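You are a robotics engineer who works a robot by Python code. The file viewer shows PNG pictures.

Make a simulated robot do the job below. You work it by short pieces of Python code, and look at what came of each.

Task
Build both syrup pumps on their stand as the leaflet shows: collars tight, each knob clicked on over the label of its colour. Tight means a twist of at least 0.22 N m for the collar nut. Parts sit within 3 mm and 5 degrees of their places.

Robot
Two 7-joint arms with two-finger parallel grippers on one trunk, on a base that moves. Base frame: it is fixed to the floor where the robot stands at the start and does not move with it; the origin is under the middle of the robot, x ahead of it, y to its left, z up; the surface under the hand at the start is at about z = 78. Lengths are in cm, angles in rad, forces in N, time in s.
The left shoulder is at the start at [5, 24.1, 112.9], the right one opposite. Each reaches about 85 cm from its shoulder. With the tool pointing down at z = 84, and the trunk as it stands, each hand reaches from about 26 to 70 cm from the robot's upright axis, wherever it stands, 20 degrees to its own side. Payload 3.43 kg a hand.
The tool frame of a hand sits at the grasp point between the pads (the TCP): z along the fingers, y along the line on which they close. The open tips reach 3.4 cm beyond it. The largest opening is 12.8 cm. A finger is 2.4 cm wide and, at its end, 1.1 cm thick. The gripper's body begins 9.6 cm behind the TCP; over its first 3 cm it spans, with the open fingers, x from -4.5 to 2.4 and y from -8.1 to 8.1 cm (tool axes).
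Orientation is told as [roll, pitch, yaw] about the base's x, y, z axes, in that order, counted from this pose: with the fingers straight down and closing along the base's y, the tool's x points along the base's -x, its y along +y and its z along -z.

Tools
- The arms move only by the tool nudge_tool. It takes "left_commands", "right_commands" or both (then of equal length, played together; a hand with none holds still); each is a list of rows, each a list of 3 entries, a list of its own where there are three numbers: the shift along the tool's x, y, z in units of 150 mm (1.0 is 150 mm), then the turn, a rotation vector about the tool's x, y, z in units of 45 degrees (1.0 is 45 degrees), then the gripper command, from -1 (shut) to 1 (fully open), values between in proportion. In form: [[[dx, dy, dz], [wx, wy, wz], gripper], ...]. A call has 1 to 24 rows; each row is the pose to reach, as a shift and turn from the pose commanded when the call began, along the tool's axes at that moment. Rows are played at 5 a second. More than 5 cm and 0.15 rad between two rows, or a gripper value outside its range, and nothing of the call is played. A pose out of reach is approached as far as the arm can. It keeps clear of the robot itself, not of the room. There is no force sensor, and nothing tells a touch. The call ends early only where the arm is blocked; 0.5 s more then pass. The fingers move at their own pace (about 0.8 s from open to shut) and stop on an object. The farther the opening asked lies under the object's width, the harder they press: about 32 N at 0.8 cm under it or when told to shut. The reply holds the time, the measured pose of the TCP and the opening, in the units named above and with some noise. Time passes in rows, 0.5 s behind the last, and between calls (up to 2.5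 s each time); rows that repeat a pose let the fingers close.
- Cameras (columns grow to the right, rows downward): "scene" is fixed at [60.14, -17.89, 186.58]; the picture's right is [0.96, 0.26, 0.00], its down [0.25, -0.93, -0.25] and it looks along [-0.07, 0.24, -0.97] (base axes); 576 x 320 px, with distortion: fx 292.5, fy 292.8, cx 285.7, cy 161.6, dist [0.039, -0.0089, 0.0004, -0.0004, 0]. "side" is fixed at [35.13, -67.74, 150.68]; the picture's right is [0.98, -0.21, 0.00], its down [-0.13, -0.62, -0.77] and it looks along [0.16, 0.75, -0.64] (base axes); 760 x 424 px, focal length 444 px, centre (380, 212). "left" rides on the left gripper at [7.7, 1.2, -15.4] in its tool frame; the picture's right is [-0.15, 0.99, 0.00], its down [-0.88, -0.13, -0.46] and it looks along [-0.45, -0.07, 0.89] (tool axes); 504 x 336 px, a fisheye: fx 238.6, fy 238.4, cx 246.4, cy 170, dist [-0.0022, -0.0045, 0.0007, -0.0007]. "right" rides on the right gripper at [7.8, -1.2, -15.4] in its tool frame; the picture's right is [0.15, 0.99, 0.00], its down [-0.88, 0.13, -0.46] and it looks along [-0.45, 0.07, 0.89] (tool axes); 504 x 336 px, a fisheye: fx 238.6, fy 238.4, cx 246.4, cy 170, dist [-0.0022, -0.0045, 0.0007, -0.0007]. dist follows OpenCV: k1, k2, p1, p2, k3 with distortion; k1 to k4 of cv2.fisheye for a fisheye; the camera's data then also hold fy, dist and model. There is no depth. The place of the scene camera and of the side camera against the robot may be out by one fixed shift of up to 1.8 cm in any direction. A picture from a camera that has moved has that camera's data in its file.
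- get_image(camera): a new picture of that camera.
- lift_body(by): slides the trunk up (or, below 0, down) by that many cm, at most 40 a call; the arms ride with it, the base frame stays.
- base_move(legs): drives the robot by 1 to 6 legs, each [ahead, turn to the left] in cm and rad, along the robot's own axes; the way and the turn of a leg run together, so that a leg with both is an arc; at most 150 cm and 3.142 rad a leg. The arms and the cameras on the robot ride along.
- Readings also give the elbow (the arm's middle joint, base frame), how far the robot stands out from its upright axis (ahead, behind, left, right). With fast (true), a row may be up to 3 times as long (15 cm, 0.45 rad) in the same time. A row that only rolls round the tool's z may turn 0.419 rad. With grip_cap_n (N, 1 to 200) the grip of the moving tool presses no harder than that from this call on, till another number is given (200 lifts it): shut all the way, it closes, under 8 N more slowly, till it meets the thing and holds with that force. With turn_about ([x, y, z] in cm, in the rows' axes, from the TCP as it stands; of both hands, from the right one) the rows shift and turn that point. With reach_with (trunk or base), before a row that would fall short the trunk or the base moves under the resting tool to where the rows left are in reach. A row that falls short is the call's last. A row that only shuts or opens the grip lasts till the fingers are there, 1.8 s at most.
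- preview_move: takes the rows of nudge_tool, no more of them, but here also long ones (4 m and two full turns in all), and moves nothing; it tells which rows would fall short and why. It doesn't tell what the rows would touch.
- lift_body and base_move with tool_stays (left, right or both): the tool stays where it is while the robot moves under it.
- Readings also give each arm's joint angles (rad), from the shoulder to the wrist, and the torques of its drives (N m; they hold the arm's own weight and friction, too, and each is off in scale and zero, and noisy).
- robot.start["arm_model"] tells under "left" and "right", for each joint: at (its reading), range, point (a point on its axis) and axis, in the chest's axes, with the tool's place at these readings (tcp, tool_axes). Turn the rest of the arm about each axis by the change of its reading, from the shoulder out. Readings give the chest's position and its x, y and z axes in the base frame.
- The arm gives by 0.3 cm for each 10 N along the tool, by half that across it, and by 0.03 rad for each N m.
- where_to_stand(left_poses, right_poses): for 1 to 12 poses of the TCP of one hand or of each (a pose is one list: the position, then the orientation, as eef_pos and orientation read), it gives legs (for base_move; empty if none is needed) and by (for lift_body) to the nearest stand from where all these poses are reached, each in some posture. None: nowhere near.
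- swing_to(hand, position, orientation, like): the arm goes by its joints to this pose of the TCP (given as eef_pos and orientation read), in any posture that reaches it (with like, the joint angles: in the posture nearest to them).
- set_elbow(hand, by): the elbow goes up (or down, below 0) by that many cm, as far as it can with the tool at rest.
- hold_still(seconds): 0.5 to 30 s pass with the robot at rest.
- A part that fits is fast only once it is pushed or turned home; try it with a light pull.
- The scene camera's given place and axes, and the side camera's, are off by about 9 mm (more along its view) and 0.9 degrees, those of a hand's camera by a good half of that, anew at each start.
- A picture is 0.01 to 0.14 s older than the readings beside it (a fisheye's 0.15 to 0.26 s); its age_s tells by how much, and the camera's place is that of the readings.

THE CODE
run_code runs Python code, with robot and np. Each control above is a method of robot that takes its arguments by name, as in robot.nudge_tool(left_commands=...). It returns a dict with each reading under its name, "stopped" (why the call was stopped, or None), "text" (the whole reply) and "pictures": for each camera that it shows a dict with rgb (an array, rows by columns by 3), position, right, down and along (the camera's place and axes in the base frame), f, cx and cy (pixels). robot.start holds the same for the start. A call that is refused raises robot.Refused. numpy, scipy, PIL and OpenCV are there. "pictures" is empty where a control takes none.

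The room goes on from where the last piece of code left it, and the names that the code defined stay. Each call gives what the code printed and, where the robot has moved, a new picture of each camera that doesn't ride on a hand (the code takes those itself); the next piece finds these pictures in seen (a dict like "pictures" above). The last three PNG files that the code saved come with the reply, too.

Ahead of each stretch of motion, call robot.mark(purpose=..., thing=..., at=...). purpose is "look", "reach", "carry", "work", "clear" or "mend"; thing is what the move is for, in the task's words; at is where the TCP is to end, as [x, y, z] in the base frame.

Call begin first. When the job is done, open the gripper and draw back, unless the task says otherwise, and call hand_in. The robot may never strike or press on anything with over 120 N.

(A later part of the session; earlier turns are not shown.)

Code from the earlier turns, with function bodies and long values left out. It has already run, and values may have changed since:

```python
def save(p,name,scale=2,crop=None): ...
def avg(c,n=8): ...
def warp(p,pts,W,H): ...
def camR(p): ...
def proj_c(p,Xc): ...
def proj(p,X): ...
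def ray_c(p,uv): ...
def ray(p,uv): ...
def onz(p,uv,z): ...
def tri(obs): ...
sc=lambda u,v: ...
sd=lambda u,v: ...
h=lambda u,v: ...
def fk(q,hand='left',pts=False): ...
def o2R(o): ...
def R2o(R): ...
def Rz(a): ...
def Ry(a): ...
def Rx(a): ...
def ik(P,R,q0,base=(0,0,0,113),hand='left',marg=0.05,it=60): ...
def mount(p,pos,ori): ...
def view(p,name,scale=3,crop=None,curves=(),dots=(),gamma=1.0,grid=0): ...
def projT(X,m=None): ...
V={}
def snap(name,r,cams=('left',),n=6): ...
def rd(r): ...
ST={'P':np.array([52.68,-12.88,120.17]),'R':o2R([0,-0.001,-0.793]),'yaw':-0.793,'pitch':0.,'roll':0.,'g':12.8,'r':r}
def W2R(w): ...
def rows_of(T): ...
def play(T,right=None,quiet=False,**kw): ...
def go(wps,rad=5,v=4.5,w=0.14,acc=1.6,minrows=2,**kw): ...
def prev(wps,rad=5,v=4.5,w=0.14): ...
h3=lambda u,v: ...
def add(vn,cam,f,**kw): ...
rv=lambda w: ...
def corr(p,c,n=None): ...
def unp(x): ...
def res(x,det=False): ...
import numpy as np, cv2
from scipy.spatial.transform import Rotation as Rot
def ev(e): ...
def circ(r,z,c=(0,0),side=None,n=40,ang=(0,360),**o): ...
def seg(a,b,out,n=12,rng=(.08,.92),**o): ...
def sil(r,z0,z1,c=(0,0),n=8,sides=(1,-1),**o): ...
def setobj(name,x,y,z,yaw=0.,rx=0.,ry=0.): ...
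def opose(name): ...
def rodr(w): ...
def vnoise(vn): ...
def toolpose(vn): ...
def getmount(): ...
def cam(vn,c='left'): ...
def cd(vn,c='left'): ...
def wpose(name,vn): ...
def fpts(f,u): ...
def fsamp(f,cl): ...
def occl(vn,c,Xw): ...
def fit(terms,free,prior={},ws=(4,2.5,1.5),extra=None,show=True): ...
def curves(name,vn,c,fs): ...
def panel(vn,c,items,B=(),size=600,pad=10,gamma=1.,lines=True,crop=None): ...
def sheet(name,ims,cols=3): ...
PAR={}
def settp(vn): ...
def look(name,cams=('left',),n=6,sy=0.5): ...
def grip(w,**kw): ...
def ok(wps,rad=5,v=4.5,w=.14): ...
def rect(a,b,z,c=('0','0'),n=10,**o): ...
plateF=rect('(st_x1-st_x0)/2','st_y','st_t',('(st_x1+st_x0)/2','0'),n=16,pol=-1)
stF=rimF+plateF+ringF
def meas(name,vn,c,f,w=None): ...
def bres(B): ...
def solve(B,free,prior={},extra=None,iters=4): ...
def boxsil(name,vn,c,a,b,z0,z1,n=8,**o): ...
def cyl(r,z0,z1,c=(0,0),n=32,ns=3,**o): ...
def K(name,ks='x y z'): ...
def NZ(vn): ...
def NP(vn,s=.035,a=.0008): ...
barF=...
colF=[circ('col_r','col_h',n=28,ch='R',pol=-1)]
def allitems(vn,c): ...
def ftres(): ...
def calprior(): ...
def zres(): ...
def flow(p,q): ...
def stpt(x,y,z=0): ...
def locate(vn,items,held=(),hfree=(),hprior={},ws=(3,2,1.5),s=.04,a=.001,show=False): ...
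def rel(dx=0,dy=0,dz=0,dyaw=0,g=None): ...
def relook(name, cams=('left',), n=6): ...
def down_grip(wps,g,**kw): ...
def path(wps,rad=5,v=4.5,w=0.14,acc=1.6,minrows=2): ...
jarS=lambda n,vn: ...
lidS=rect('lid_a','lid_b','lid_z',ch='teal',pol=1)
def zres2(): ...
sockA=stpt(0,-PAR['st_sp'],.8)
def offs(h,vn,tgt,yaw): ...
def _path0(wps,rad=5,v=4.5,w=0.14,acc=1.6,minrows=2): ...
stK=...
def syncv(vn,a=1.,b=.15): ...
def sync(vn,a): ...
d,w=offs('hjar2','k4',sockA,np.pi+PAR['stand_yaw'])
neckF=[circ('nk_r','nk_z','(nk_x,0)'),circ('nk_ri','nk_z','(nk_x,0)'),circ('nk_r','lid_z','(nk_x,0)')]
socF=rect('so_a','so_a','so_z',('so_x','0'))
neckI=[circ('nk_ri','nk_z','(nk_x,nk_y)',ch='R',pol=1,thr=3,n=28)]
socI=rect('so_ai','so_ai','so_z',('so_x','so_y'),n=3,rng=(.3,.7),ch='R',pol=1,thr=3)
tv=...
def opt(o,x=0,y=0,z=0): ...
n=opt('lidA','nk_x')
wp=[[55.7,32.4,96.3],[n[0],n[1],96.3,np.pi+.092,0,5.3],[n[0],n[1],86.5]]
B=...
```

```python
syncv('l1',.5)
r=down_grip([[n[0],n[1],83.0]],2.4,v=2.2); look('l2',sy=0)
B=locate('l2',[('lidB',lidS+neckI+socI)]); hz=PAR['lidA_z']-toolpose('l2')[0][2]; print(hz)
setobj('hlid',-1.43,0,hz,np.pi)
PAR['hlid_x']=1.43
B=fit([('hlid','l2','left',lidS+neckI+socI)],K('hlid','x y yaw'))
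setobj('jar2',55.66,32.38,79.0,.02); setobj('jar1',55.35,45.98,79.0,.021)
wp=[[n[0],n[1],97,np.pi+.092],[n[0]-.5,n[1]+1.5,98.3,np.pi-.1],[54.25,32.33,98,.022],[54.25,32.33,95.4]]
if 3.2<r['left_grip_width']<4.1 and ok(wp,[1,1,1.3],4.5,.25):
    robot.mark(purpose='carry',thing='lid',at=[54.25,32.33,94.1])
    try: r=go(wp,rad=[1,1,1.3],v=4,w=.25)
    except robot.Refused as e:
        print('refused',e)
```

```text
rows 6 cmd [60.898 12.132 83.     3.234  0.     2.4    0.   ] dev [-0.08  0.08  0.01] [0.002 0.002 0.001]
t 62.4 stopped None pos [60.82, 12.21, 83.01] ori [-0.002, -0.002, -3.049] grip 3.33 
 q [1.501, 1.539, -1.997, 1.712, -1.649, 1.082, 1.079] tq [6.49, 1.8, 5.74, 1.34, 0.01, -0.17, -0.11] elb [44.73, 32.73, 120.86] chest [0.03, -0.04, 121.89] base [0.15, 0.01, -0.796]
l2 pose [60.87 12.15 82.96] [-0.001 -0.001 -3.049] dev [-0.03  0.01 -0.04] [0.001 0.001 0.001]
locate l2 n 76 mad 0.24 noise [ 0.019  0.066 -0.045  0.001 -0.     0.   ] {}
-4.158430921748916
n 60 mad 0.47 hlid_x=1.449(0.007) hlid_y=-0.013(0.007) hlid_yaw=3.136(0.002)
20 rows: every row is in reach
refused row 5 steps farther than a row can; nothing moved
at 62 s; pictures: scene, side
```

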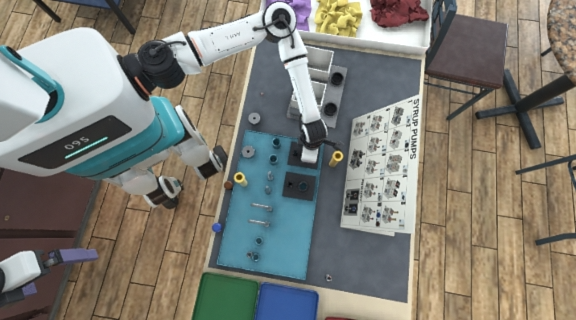

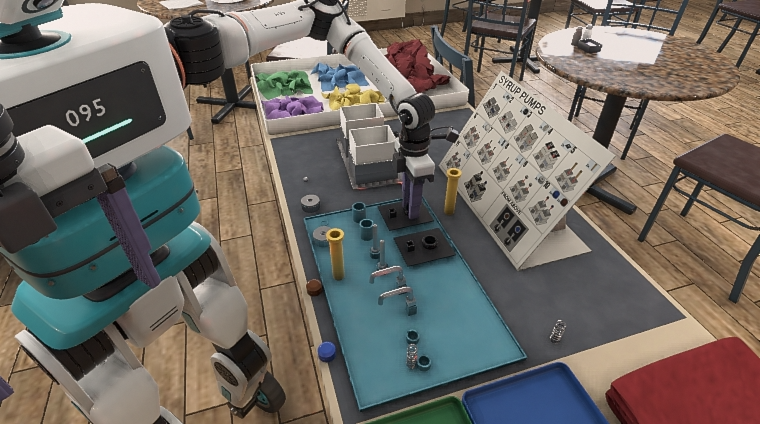

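```python
wp=[[n[0]-.6,n[1],86,np.pi+.05],[n[0]-3.5,n[1]+1,97.5,np.pi-.9],[54.4,31,97.6,.3]]
T=path(wp,[1.5,3],4,.148); print(len(T))
if ok(wp,[1.5,3],4,.148):
    r=play(T)
    r=go([[54.25,32.33,97,.022],[54.25,32.33,95.2]],rad=.7,v=1.5,w=.14); look('l3',('left','side','scene'),sy=0)
    sheet('a.png',[panel('l3','left',[('stand',stF),('hlid',lidS+neckI+socI),('jar1',jarS('jar1','l3')),('jar2',jarS('jar2','l3'))],size=1400,crop=(100,0,500,330),gamma=.8)])
    view(V['l3']['side'],'b.png',10,(330,90,430,196),gamma=.8,grid=10)
```

```text
24
24 rows: every row is in reach
rows 24 cmd [54.4 31.  97.6  0.3  0.   2.4  0. ] dev [-0.06  0.01  0.11] [-0.001  0.001  0.   ]
t 67.5 stopped None pos [54.34, 31.01, 97.71] ori [-0.001, 0.001, 0.3] grip 3.33 
 q [1.738, 2.225, -1.646, 1.93, -1.646, 1.662, -2.342] tq [-1.58, -1.62, 6.61, 1.24, -0.07, -0.01, -0.04] elb [27.0, 43.63, 118.59] chest [-0.05, -0.09, 121.74] base [0.15, 0.01, -0.796]
rows 7 cmd [54.25  32.33  95.2    0.022  0.     2.4    0.   ] dev [ 0.13 -0.04  0.05] [-0.     0.004  0.   ]
t 69.3 stopped None pos [54.38, 32.29, 95.25] ori [0.0, 0.004, 0.022] grip 3.33 
 q [1.73, 2.243, -1.714, 1.895, -1.669, 1.588, -2.667] tq [-1.98, -2.09, 6.48, 1.53, 0.03, -0.05, -0.06] elb [26.72, 43.63, 118.81] chest [-0.05, -0.09, 121.76] base [0.15, 0.01, -0.796]
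l3 pose [54.41 32.31 95.25] [0.    0.003 0.022] dev [ 0.16 -0.02  0.05] [ 0.     0.003 -0.   ]
at 69 s; pictures: scene, side, a.png, b.png
```

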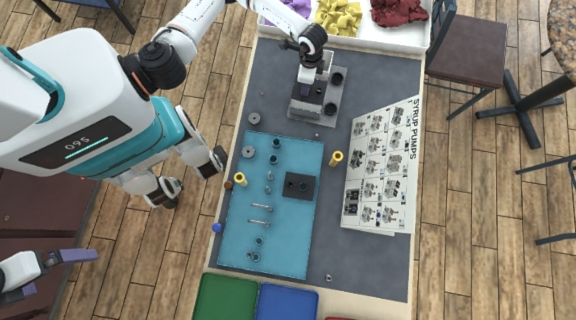

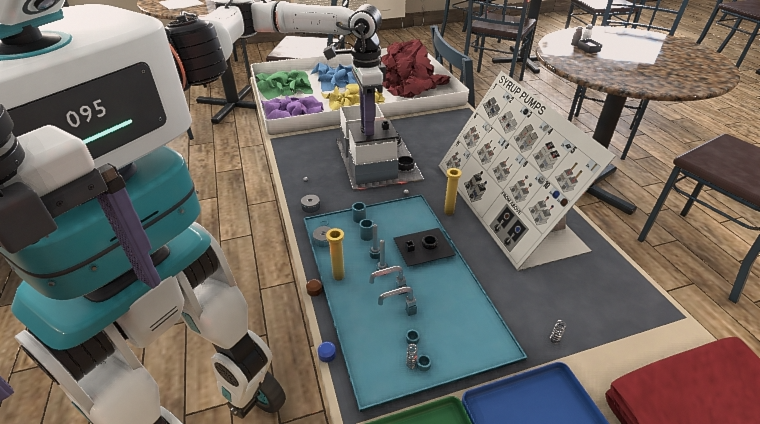

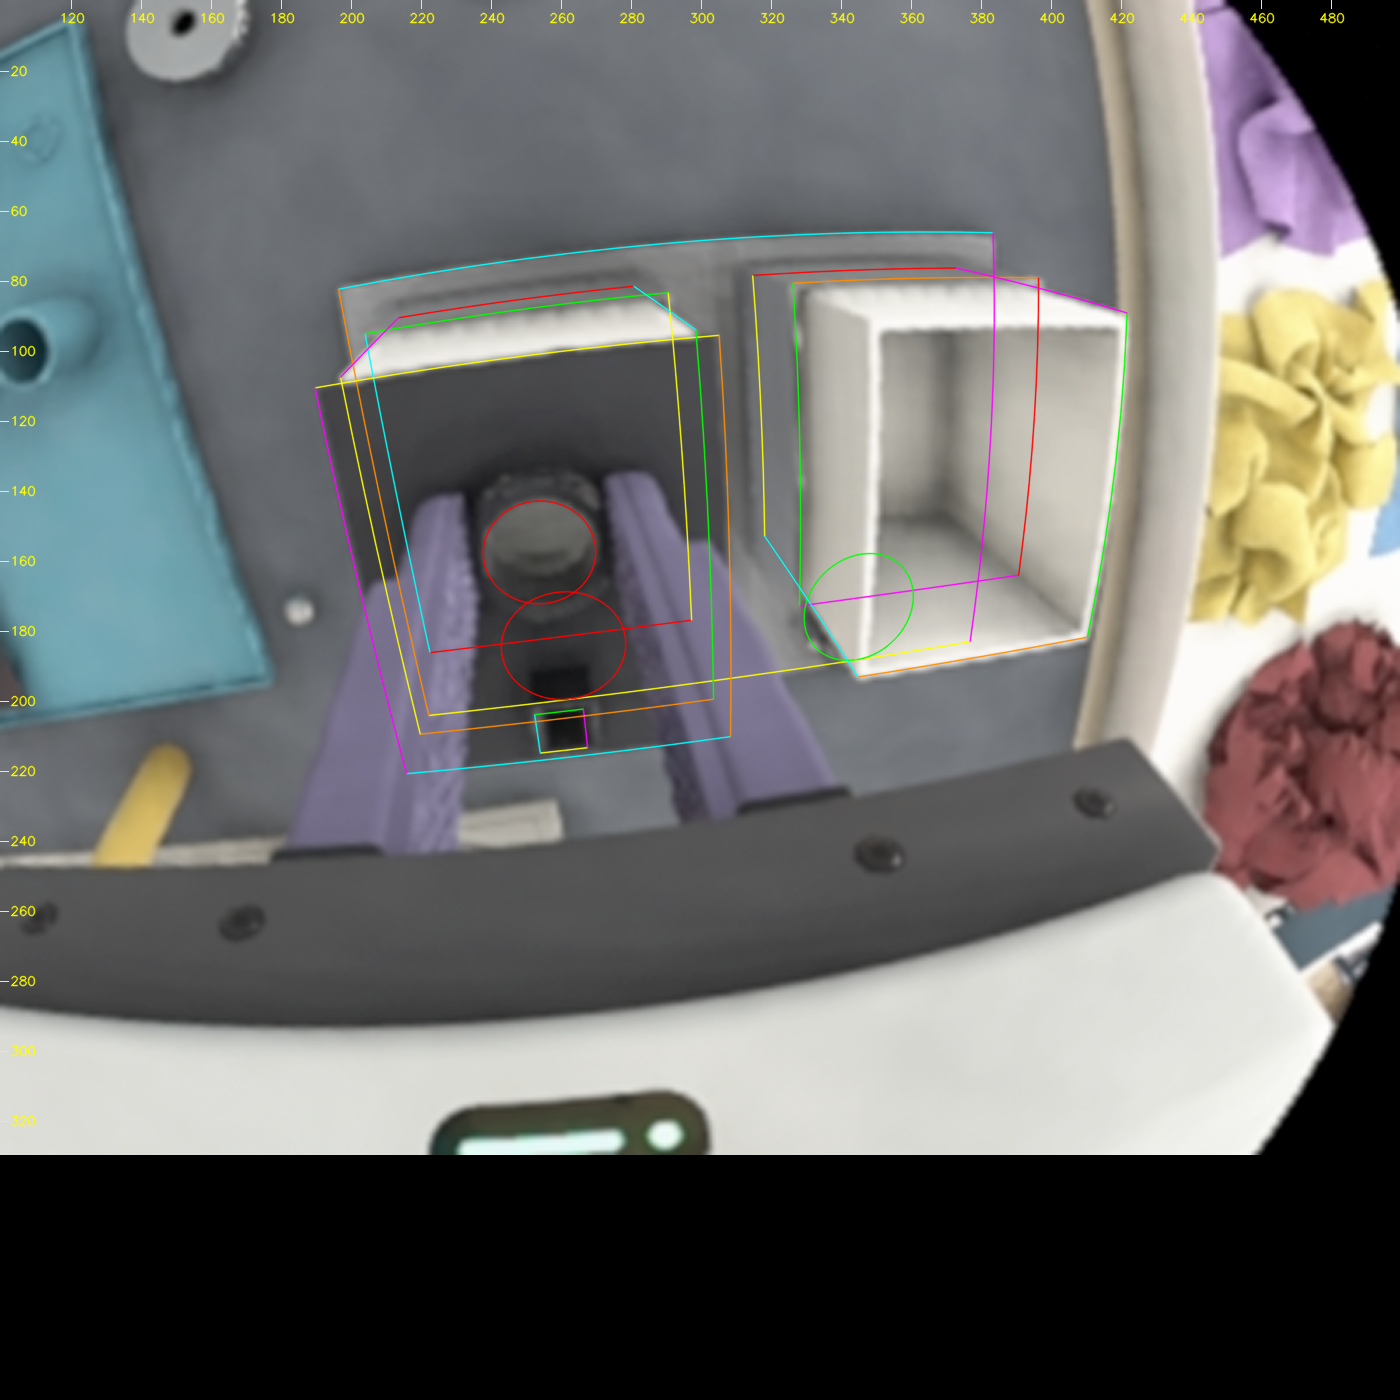

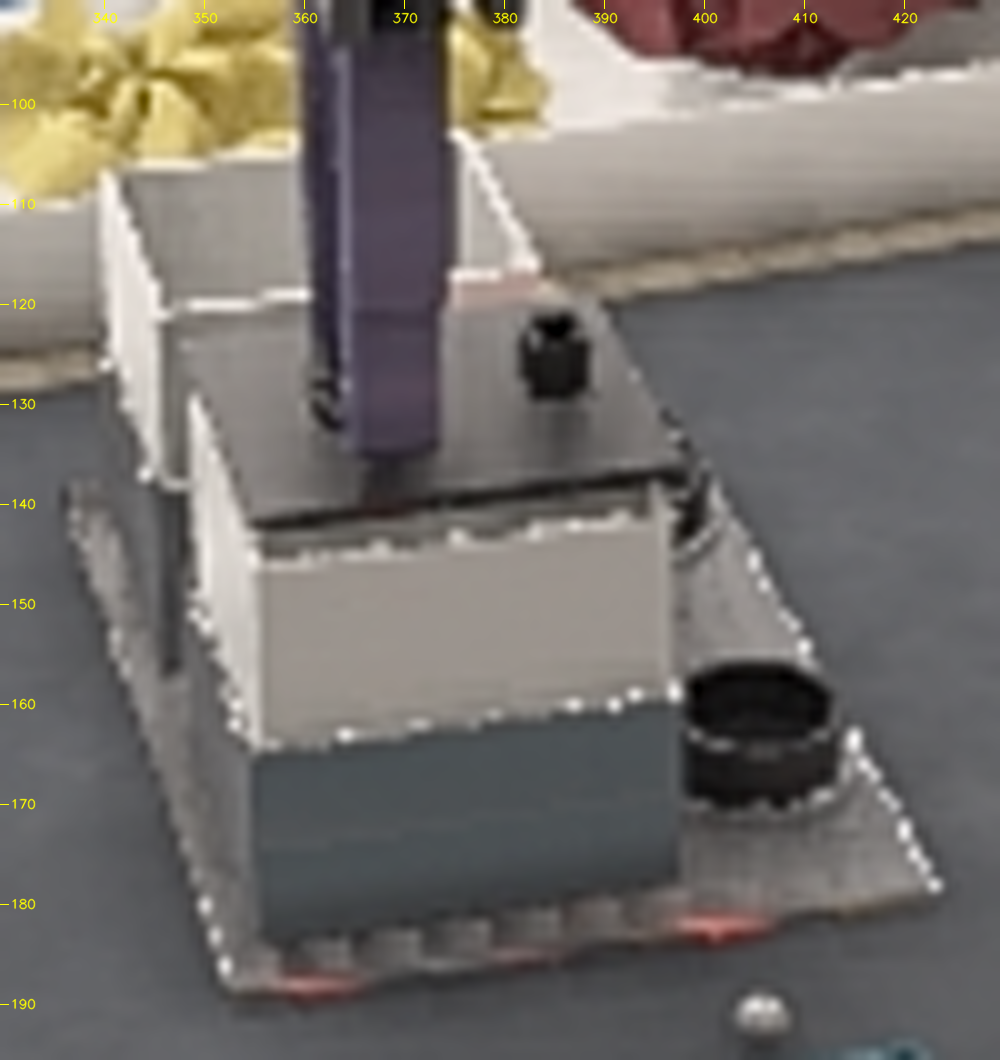

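```python
def jarT(n,vn,c='left',top=True):
    fs=boxsil(n,vn,c,'jar_a','jar_b','6.8','jar_h',pol=-1,thr=20)
    return [f for f in fs if (top and 'jar_h)' in f['a'][-7:]) or ('jar_h)' in f['b'][-7:] and 'jar_h)' not in f['a'][-7:])]
lidG=rect('lid_a','lid_b','lid_z',pol=1,thr=3)
trayE=None
terms=[('jar1','l3','left',jarT('jar1','l3')),('jar2','l3','left',jarT('jar2','l3',top=False)),('jar2','l1','left',jarT('jar2','l1')),('jar1','k3','left',jarT('jar1','k3')),('jar1','k5','left',jarT('jar1','k5')),
 ('stand','l3','left',[plateF[1]]),('colA','l3','left',colF),('barA','l3','left',barF),('hlid','l3','left',lidG+socI)]
B=fit(terms,K('jar1','x y yaw')+K('jar2','x y yaw')+NZ('l3')+K('hlid','x y yaw ry'),{**NP('l3',.04,.001),'hlid_y':(0,.03),'hlid_ry':(0,.02),'hlid_x':(1.44,.05),'jar2_yaw':(.02,.004)},ws=(2.5,1.5,1.5)); print(vnoise('l3'))
d,w=offs('hlid','l3',opt('jar2',0,0,11.2),np.pi+PAR['jar2_yaw'])
sheet('a.png',[panel('l3','left',[('hlid',lidS+neckI+socI),('jar1',jarT('jar1','l3'))],B,size=800,crop=(180,50,430,300),gamma=.7),panel('l1','left',[('jar2',jarT('jar2','l1'))],B,size=800,crop=(0,120,160,280),gamma=.8)])
```

```text
n 178 mad 0.23 jar1_x=55.334(0.013) jar1_y=45.984(0.013) jar1_yaw=0.017(0.003) jar2_x=55.692(0.012) jar2_y=32.315(0.018) jar2_yaw=0.023(0.003) hlid_x=1.414(0.010) hlid_y=0.066(0.010) hlid_yaw=3.152(0.003) hlid_ry=-0.018(0.005)
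[-0.036 -0.017 -0.007  0.001 -0.001  0.005]
offset [0.08  0.091 0.884] rot [ 0.002 -0.016  0.014]
at 69 s; pictures: a.png
```

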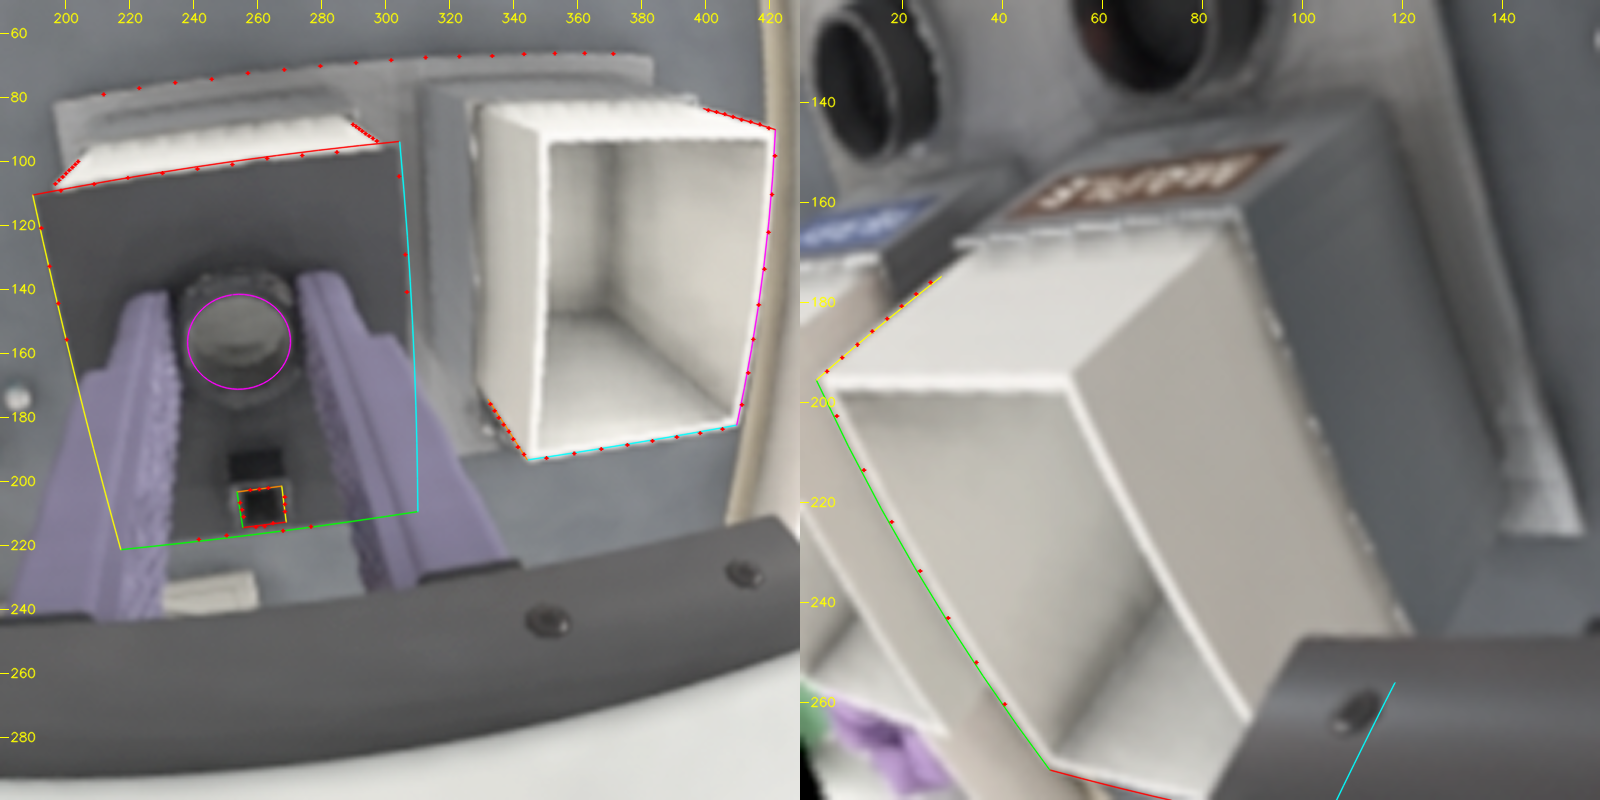

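```python
r=go([rel(-.07,-.08,-.35,-.009),rel(-.07,-.08,-1.5,-.009)],rad=.2,v=.6); look('l4',('left','side'),sy=0)
B=locate('l4',[('jar1',jarT('jar1','l4')),('jar2',jarT('jar2','l4',top=False)),('stand',[plateF[1]]),('colA',colF),('barA',barF)],[('hlid',lidG+socI)],K('hlid','x y yaw ry'),{'hlid_y':(0.05,.03),'hlid_ry':(0,.02),'hlid_x':(1.42,.05)})
d,w=offs('hlid','l4',opt('jar2',0,0,11.2),np.pi+PAR['jar2_yaw'])
sheet('a.png',[panel('l4','left',[('hlid',lidS+neckI+socI),('jar1',jarT('jar1','l4'))],B,size=800,crop=(180,50,430,300),gamma=.7),panel('l4','side',[('hlid',lidS)],size=800,pad=8,gamma=.8,lines=0)])
```

```text
rows 6 cmd [54.18  32.25  93.7    0.013  0.     2.4    0.   ] dev [0.12 0.09 0.27] [-0.     0.002 -0.002]
t 70.6 stopped None pos [54.3, 32.34, 93.97] ori [0.0, 0.002, 0.011] grip 3.33 
 q [1.751, 2.248, -1.766, 1.897, -1.695, 1.559, -2.674] tq [-2.6, -1.61, 5.24, 2.2, 0.03, -0.06, -0.05] elb [26.44, 43.6, 118.24] chest [-0.03, -0.01, 121.76] base [0.15, 0.01, -0.796]
l4 pose [54.29 32.36 93.98] [0.001 0.002 0.012] dev [0.11 0.11 0.28] [ 0.001  0.002 -0.001]
locate l4 n 117 mad 0.26 noise [-0.018 -0.118 -0.058  0.001  0.     0.   ] {'hlid_x': 1.435, 'hlid_y': 0.087, 'hlid_yaw': 3.156, 'hlid_ry': -0.012}
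offset [ 0.007  0.042 -0.435] rot [ 0.002 -0.01   0.004]
at 71 s; pictures: scene, side, a.png
```

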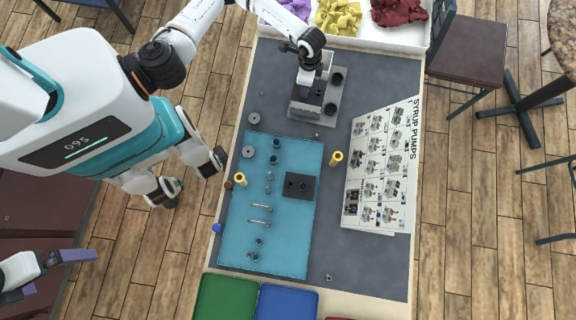

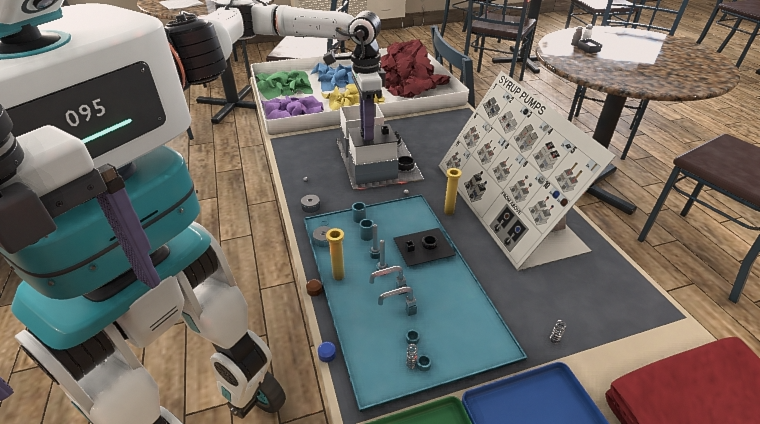

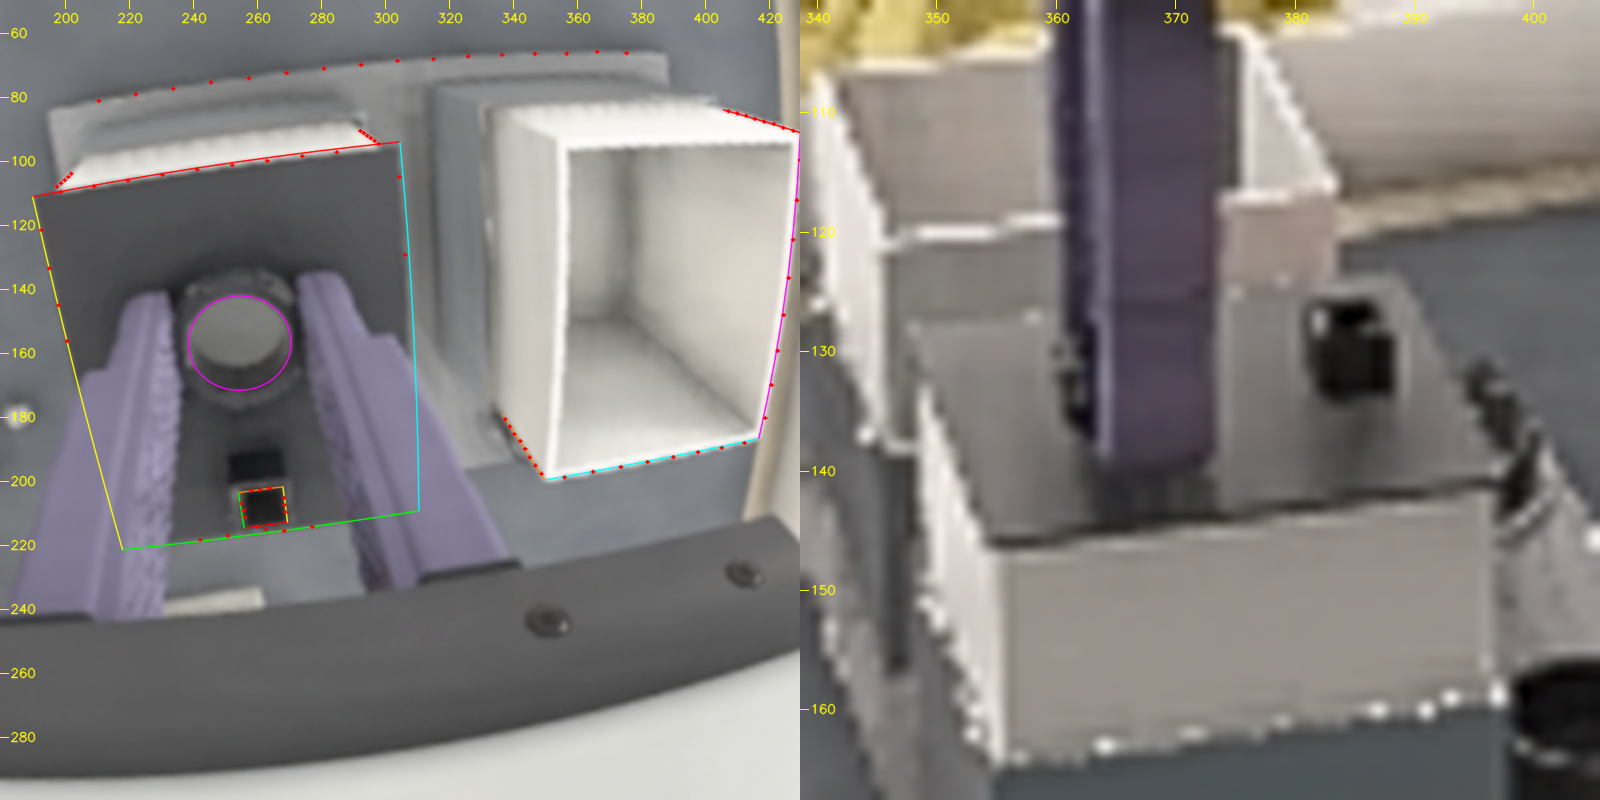

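```python
P,R=wpose('hlid','l4'); setobj('lid2',P[0],P[1],P[2],np.pi+.025)
robot.mark(purpose='clear',thing='lid',at=[54.3,32.3,98])
r=grip(5.3); look('l5',sy=.5)
n=opt('lidB','nk_x'); print(n)
wp=[[54.3,32.3,98.5],[n[0],n[1],97,.091],[n[0],n[1],83.0]]
if ok(wp,[3,7],4.5):
    robot.mark(purpose='reach',thing='lid',at=[n[0],n[1],83.0])
    r=down_grip(wp,2.4,rad=[3,7],v=4.5); look('m2',sy=0)
    B=locate('m2',[('barA',barF),('lidB',lidS+neckI+socI)]); hz=PAR['lidB_z']-toolpose('m2')[0][2]; print(hz); syncv('m2',.4)
    view(V['m2']['left'],'a.png',3,grid=20,gamma=.7,dots=[np.concatenate([b['uv'] for b in B])])
```

```text
t 71.4 stopped None pos [54.29, 32.36, 93.95] ori [0.0, -0.002, 0.014] grip 5.33 
 q [1.751, 2.25, -1.766, 1.897, -1.695, 1.557, -2.674] tq [-2.13, -1.46, 4.9, 2.03, 0.16, -0.17, -0.07] elb [26.28, 43.71, 118.44] chest [-0.04, -0.01, 121.76] base [0.15, 0.01, -0.796]
l5 pose [54.28 32.39 93.97] [ 0.001 -0.001  0.014] dev [0.1  0.14 0.27] [ 0.001 -0.001  0.001]
[61.981  0.177 78.785]
14 rows: every row is in reach
rows 15 cmd [61.981  0.177 83.     0.091  0.     2.4    0.   ] dev [-0.04  0.15 -0.11] [ 0.    -0.002 -0.002]
t 75.3 stopped None pos [61.94, 0.33, 82.89] ori [0.0, -0.002, 0.089] grip 3.34 
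 q [1.429, 1.215, -1.881, 1.574, -1.628, 1.129, -1.878] tq [9.55, 1.82, 5.01, 1.01, -0.02, -0.01, -0.07] elb [49.32, 24.48, 119.4] chest [-0.12, -0.1, 121.99] base [0.15, 0.01, -0.796]
m2 pose [61.94  0.29 82.89] [ 0.001 -0.002  0.09 ] dev [-0.04  0.11 -0.11] [ 0.001 -0.002 -0.001]
locate m2 n 66 mad 0.30 noise [-0.062 -0.141  0.086  0.     0.001 -0.   ] {}
-4.192406149896144
at 75 s; pictures: scene, side, a.png
```

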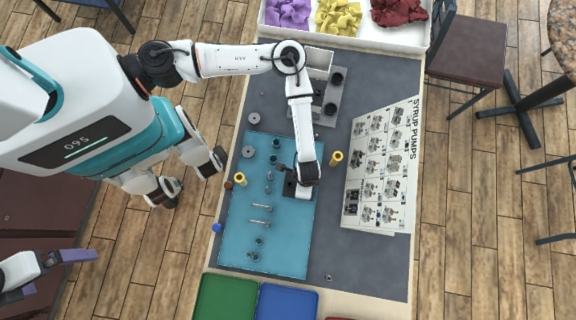

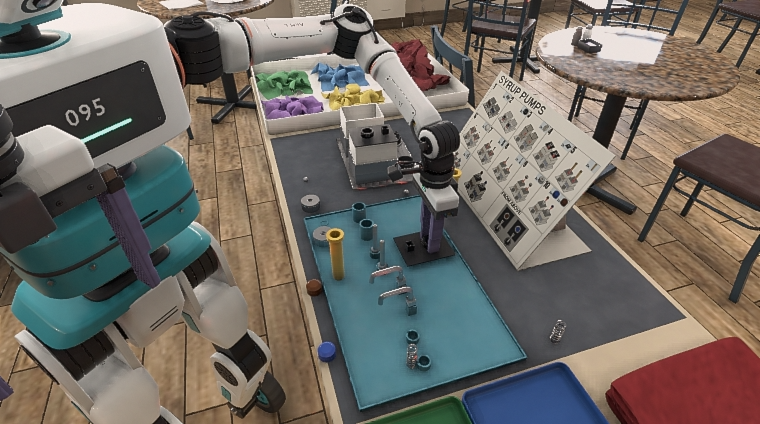

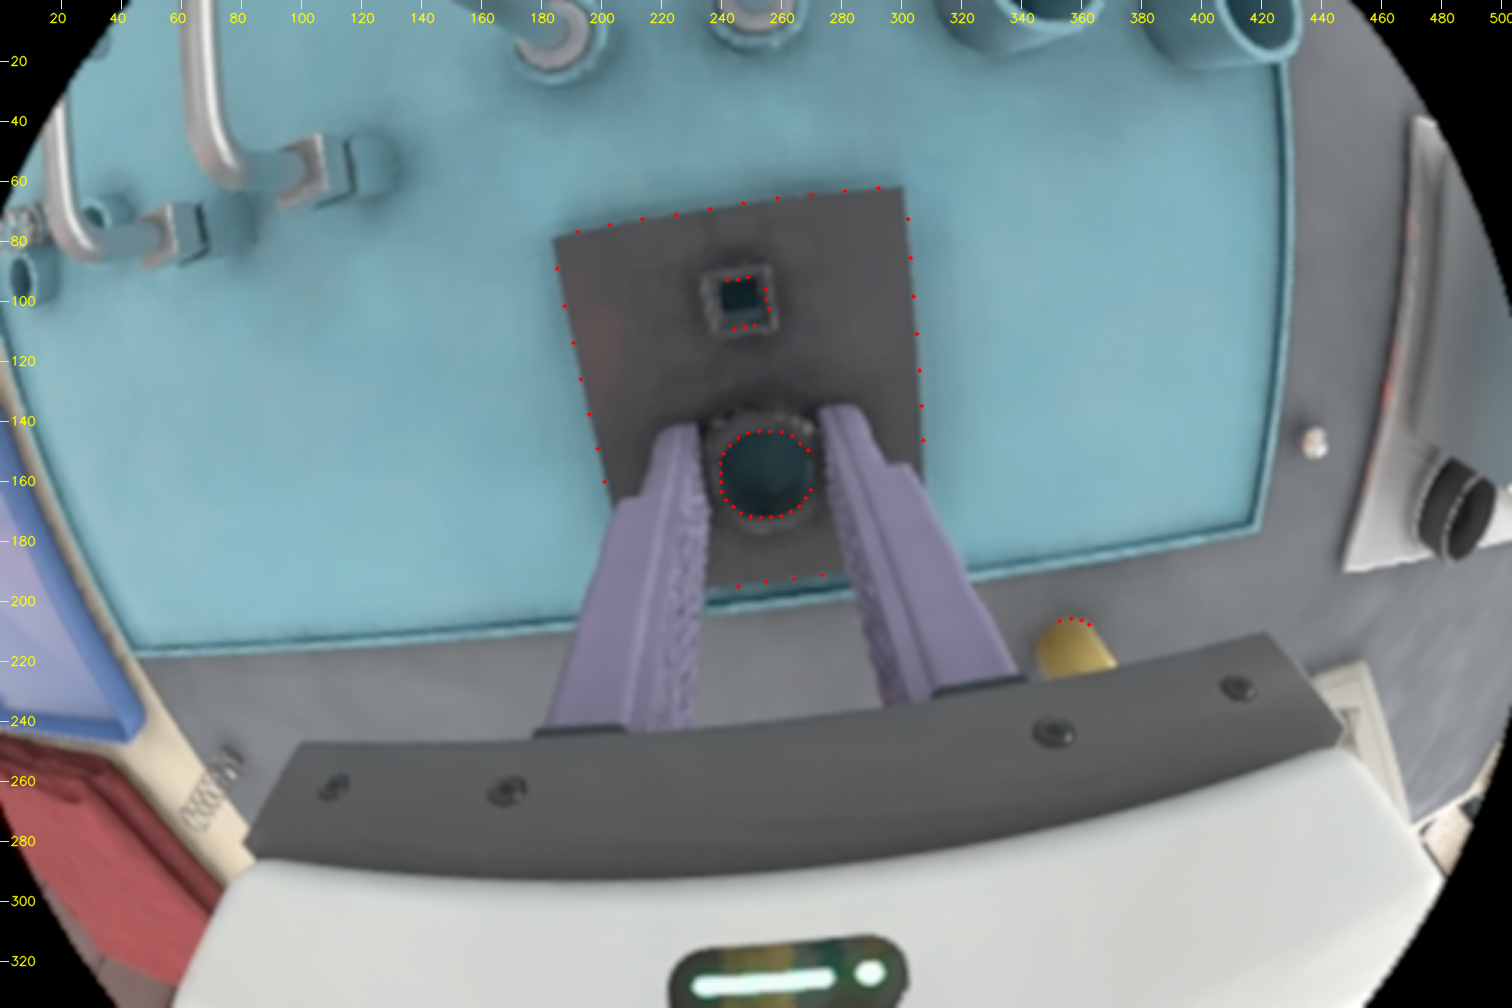

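```python
setobj('hlidb',-1.43,0,hz,0)
B=fit([('hlidb','m2','left',lidS+neckI+socI)],K('hlidb','x y yaw'))
tg=opt('jar1',-1.43); print(tg)
wp=[[n[0]-.3,n[1],86,.15],[n[0]-2,n[1]+3,98.6,.85],[54.2,44,98.6,np.pi-.22]]
T=path(wp,[1.5,4],4,.148); print(len(T))
if ok(wp,[1.5,4],4,.148):
    robot.mark(purpose='carry',thing='lid',at=[tg[0],tg[1],94])
    r=play(T)
    r=go([[tg[0],tg[1],97.5,np.pi+.017],[tg[0],tg[1],95.1]],rad=.7,v=1.5,w=.14); look('m3',('left','side','scene'),sy=0)
    lid2F=lidG+socI
    B=locate('m3',[('stand',[plateF[0],dict(plateF[2],rng=(.8,.95),n=5),dict(plateF[3],rng=(.8,.95),n=4)]),('barA',barF),('colA',colF)],[('hlidb',lidG+socI)],K('hlidb','x y yaw ry'),{'hlidb_y':(PAR['hlidb_y'],.03),'hlidb_ry':(0,.02),'hlidb_x':(PAR['hlidb_x'],.05)})
    d,w=offs('hlidb','m3',opt('jar1',0,0,11.2),np.pi+PAR['jar1_yaw'])
    sheet('a.png',[panel('m3','left',[('stand',plateF),('hlidb',lidS+neckI+socI),('jar1',jarT('jar1','m3')),('lid2',lidS+neckI+socI)],B,size=1400,crop=(150,0,480,330),gamma=.7)])
```

```text
n 61 mad 0.34 hlidb_x=-1.324(0.006) hlidb_y=0.023(0.007) hlidb_yaw=0.005(0.002)
[53.904 45.96  79.   ]
23
23 rows: every row is in reach
rows 23 cmd [54.2   44.    98.6    2.922  0.     2.4    0.   ] dev [ 0.01 -0.18  0.02] [0.003 0.001 0.003]
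t 80.4 stopped None pos [54.21, 43.82, 98.62] ori [-0.003, -0.002, 2.925] grip 3.34 
 q [1.696, 2.318, -1.567, 1.606, -1.656, 1.67, -0.138] tq [-4.46, -2.04, 6.82, 1.37, 0.02, -0.1, -0.02] elb [23.89, 43.9, 119.4] chest [-0.08, -0.1, 121.95] base [0.15, 0.01, -0.796]
rows 7 cmd [53.904 45.96  95.1    3.159  0.     2.4    0.   ] dev [-0.11 -0.03 -0.06] [ 0.003 -0.004 -0.005]
t 82.1 stopped None pos [53.79, 45.93, 95.04] ori [-0.003, 0.004, -3.13] grip 3.34 
 q [1.731, 2.335, -1.667, 1.543, -1.686, 1.585, 0.019] tq [-4.01, -2.1, 6.54, 1.83, -0.07, -0.1, -0.06] elb [23.72, 44.07, 118.16] chest [-0.1, 0.08, 121.67] base [0.15, 0.01, -0.796]
m3 pose [53.82 45.97 94.99] [-0.003  0.003 -3.129] dev [-0.09  0.01 -0.11] [ 0.003 -0.003 -0.005]
locate m3 n 74 mad 0.21 noise [ 0.05  -0.007  0.071 -0.001 -0.001  0.001] {'hlidb_x': -1.308, 'hlidb_y': -0.008, 'hlidb_yaw': 0.007, 'hlidb_ry': -0.004}
offset [-0.142  0.014  0.672] rot [0.002 0.    0.003]
at 82 s; pictures: scene, side, a.png
```

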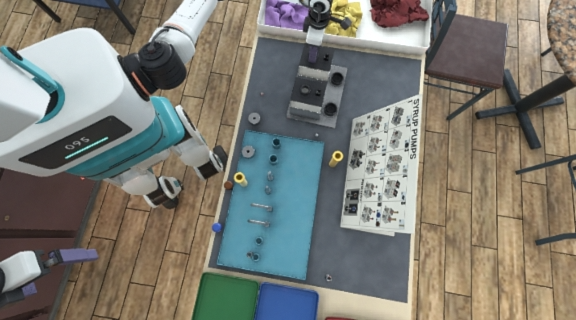

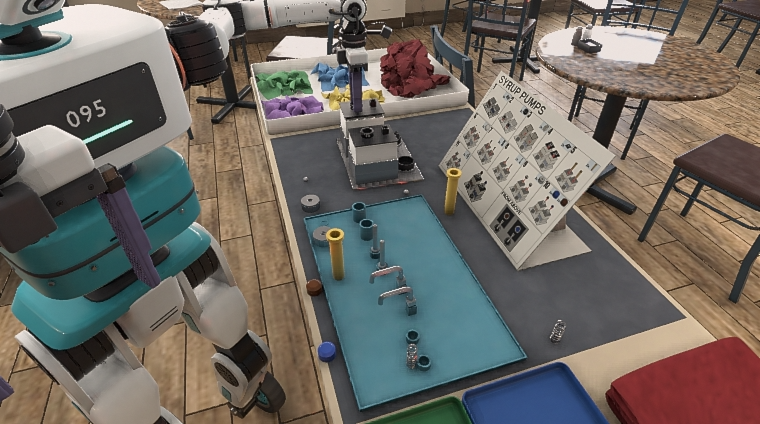

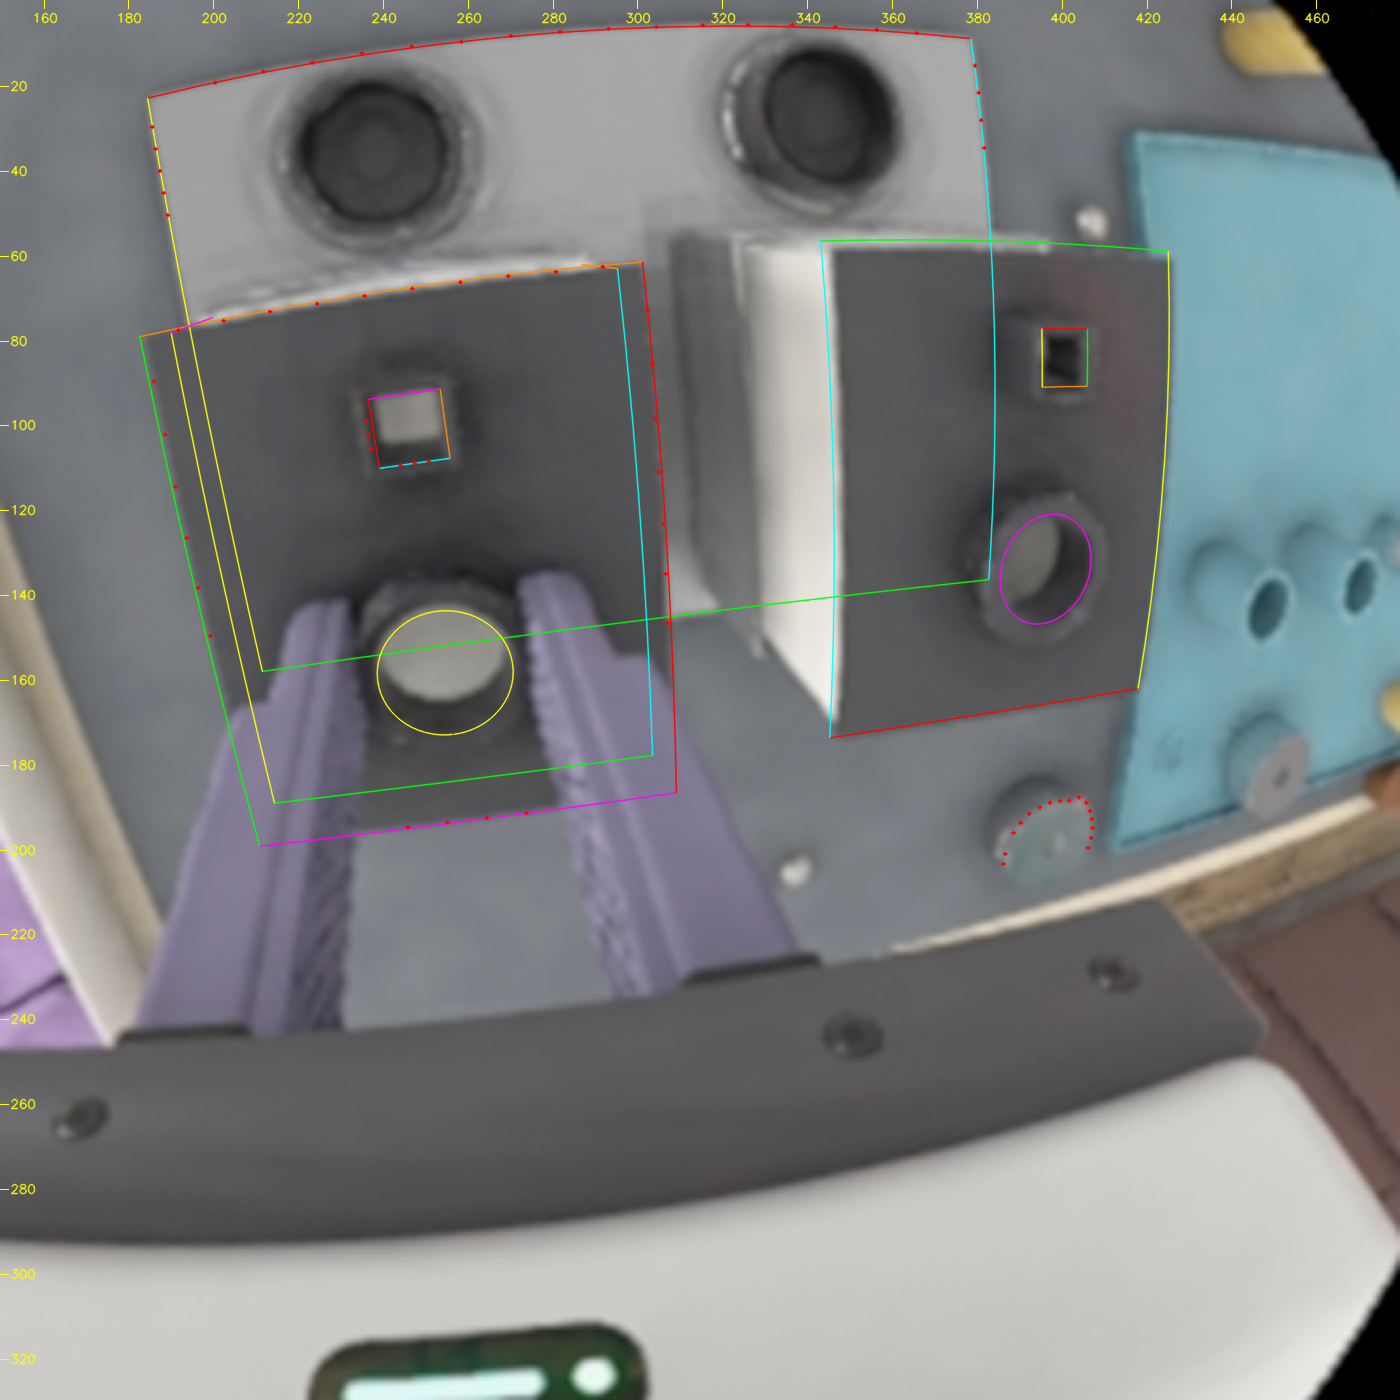

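```python
r=go([rel(.14,-.01,-.3,-.002),rel(.14,-.01,-1.35,-.002)],rad=.2,v=.6); look('m4',('left','side'),sy=0)
stM=[plateF[0],dict(plateF[2],rng=(.8,.95),n=5),dict(plateF[3],rng=(.8,.95),n=4)]
B=locate('m4',[('stand',stM),('barA',barF),('colA',colF)],[('hlidb',lidG)],K('hlidb','x y yaw ry'),{'hlidb_y':(PAR['hlidb_y'],.03),'hlidb_ry':(0,.02),'hlidb_x':(PAR['hlidb_x'],.05)})
d,w=offs('hlidb','m4',opt('jar1',0,0,11.2),np.pi+PAR['jar1_yaw'])
sheet('a.png',[panel('m4','left',[('hlidb',lidS+neckI+socI)],B,size=800,crop=(180,20,430,270),gamma=.7),panel('m4','side',[('hlidb',lidS),('lid2',lidS)],size=800,pad=8,gamma=.8,lines=0)])
```

```text
rows 6 cmd [54.044 45.95  93.75   3.157  0.     2.4    0.   ] dev [-0.05 -0.03  0.3 ] [ 0.001 -0.002 -0.003]
t 83.3 stopped None pos [53.99, 45.92, 94.05] ori [-0.001, 0.002, -3.13] grip 3.34 
 q [1.74, 2.328, -1.702, 1.529, -1.686, 1.557, 0.016] tq [-4.29, -1.88, 4.54, 1.76, 0.19, -0.08, -0.04] elb [24.14, 43.93, 118.03] chest [-0.03, -0.08, 121.82] base [0.15, 0.01, -0.796]
m4 pose [54.08 45.89 93.98] [-0.001  0.002 -3.129] dev [ 0.04 -0.06  0.23] [ 0.001 -0.002 -0.003]
locate m4 n 65 mad 0.19 noise [-0.041  0.042 -0.029  0.001  0.    -0.   ] {'hlidb_x': -1.304, 'hlidb_y': -0.003, 'hlidb_yaw': 0.005, 'hlidb_ry': -0.008}
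offset [ 0.017 -0.032 -0.436] rot [0.001 0.006 0.   ]
at 83 s; pictures: scene, side, a.png
```

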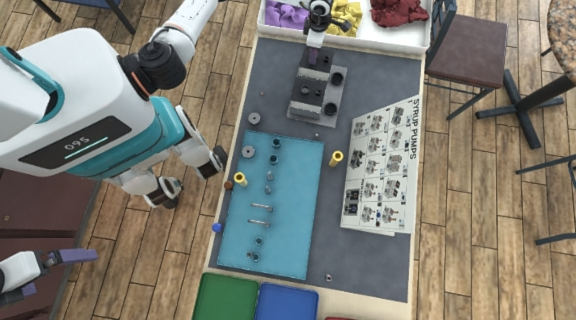

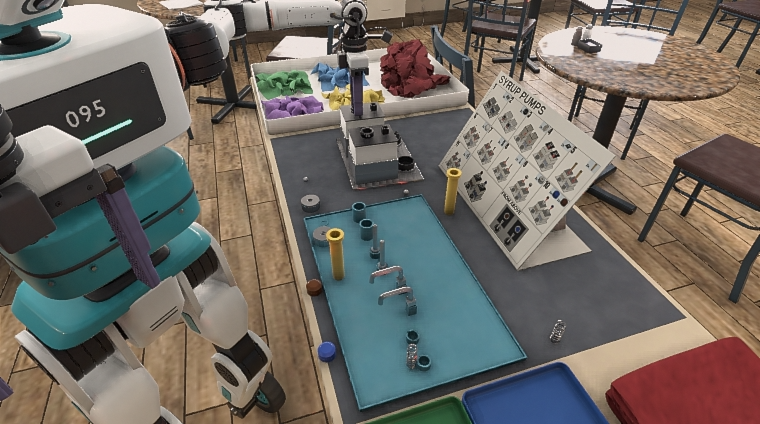

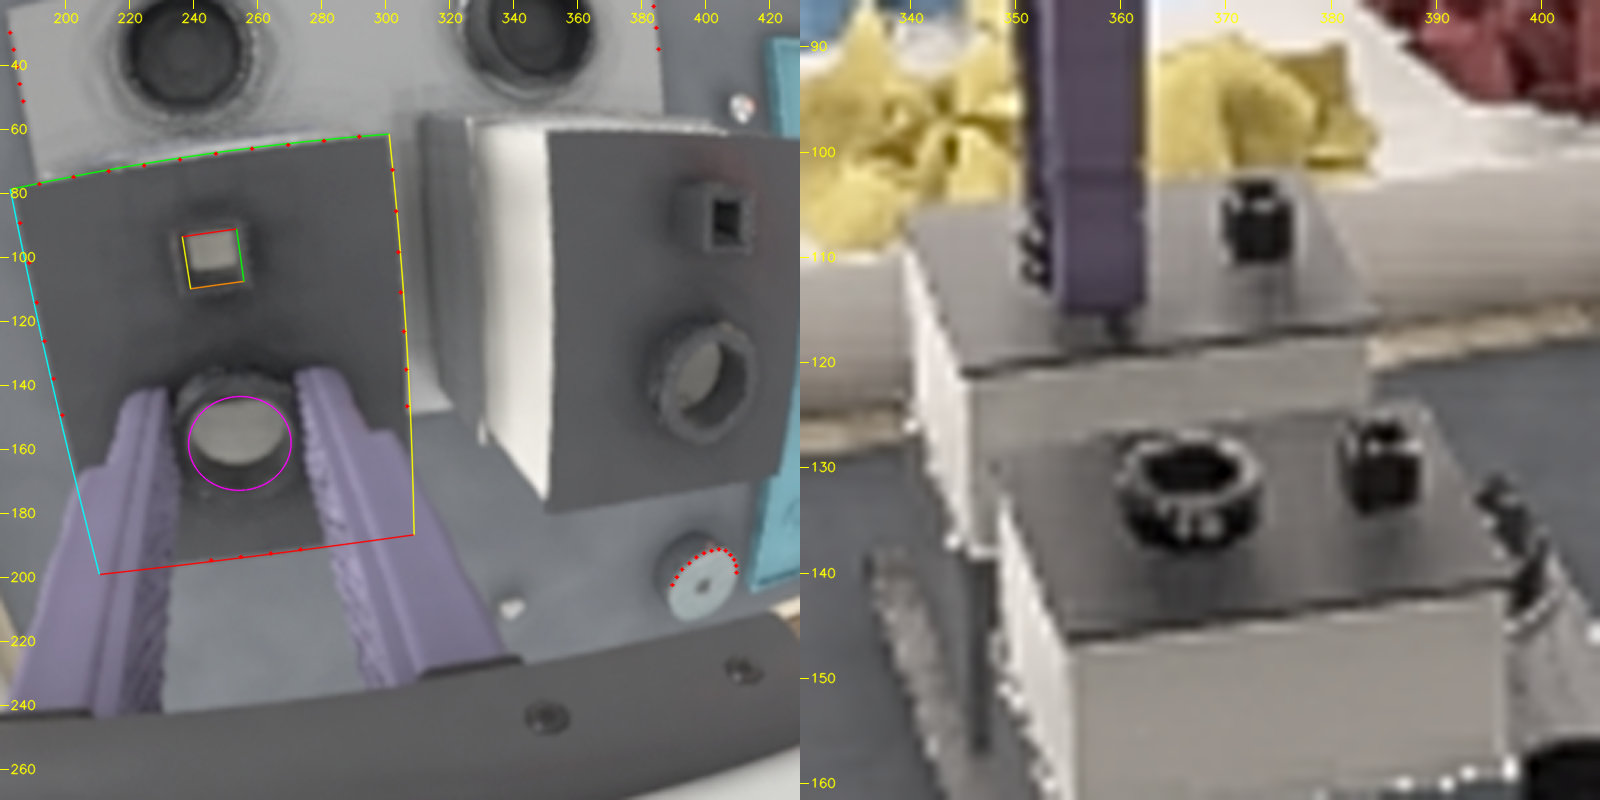

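```python
P,R=wpose('hlidb','m4'); setobj('lid1',P[0],P[1],P[2],np.pi+.018)
lidH=rect('lid_a','lid_b','lid_z',pol=0,thr=4)
neckT=[circ('nk_ri','nk_z','(nk_x,0)',ch='R',pol=0,thr=3,n=28)]
socT=rect('so_ai','so_ai','so_z',('so_x','0'),n=3,rng=(.3,.7),ch='R',pol=1,thr=3)
B=fit([('lid2',v,'left',lidH+neckT+socT) for v in('m3','m4')],K('lid2','x y z yaw'),ws=(2,1.5))
PAR['bar_t']=.6
flF=[circ('bar_R','bar_h'),circ('bar_R','bar_h-bar_t'),circ('bar_ri','bar_h'),sil('bar_r',0,'bar_h-bar_t'),circ('bar_r',0)]
def at(vn,c,X,hs):
    u=proj(cd(vn,c),X)[0]; return np.r_[u-hs,u+hs].round().astype(int)
ims=[]
for l in(0,1):
    for vn,c,o,z,hs in(('d1','left','barB',11.7,22),('j1','left','barA',11.7,22),('j2','left','barA',11.7,25),('m4','side','barB',11.7,14),('d1','left','barB',0,18)):
        ims.append(panel(vn,c,[(o,flF)],size=320,crop=at(vn,c,opt(o,0,0,z),hs),lines=l,gamma=1.3))
sheet('a.png',ims,5)
view(V['l1']['left'],'b.png',10,(215,0,305,60),grid=10)
```

```text
n 145 mad 0.39 lid2_x=55.562(0.007) lid2_y=32.208(0.012) lid2_z=89.731(0.017) lid2_yaw=3.162(0.002)
at 83 s; pictures: a.png, b.png
```

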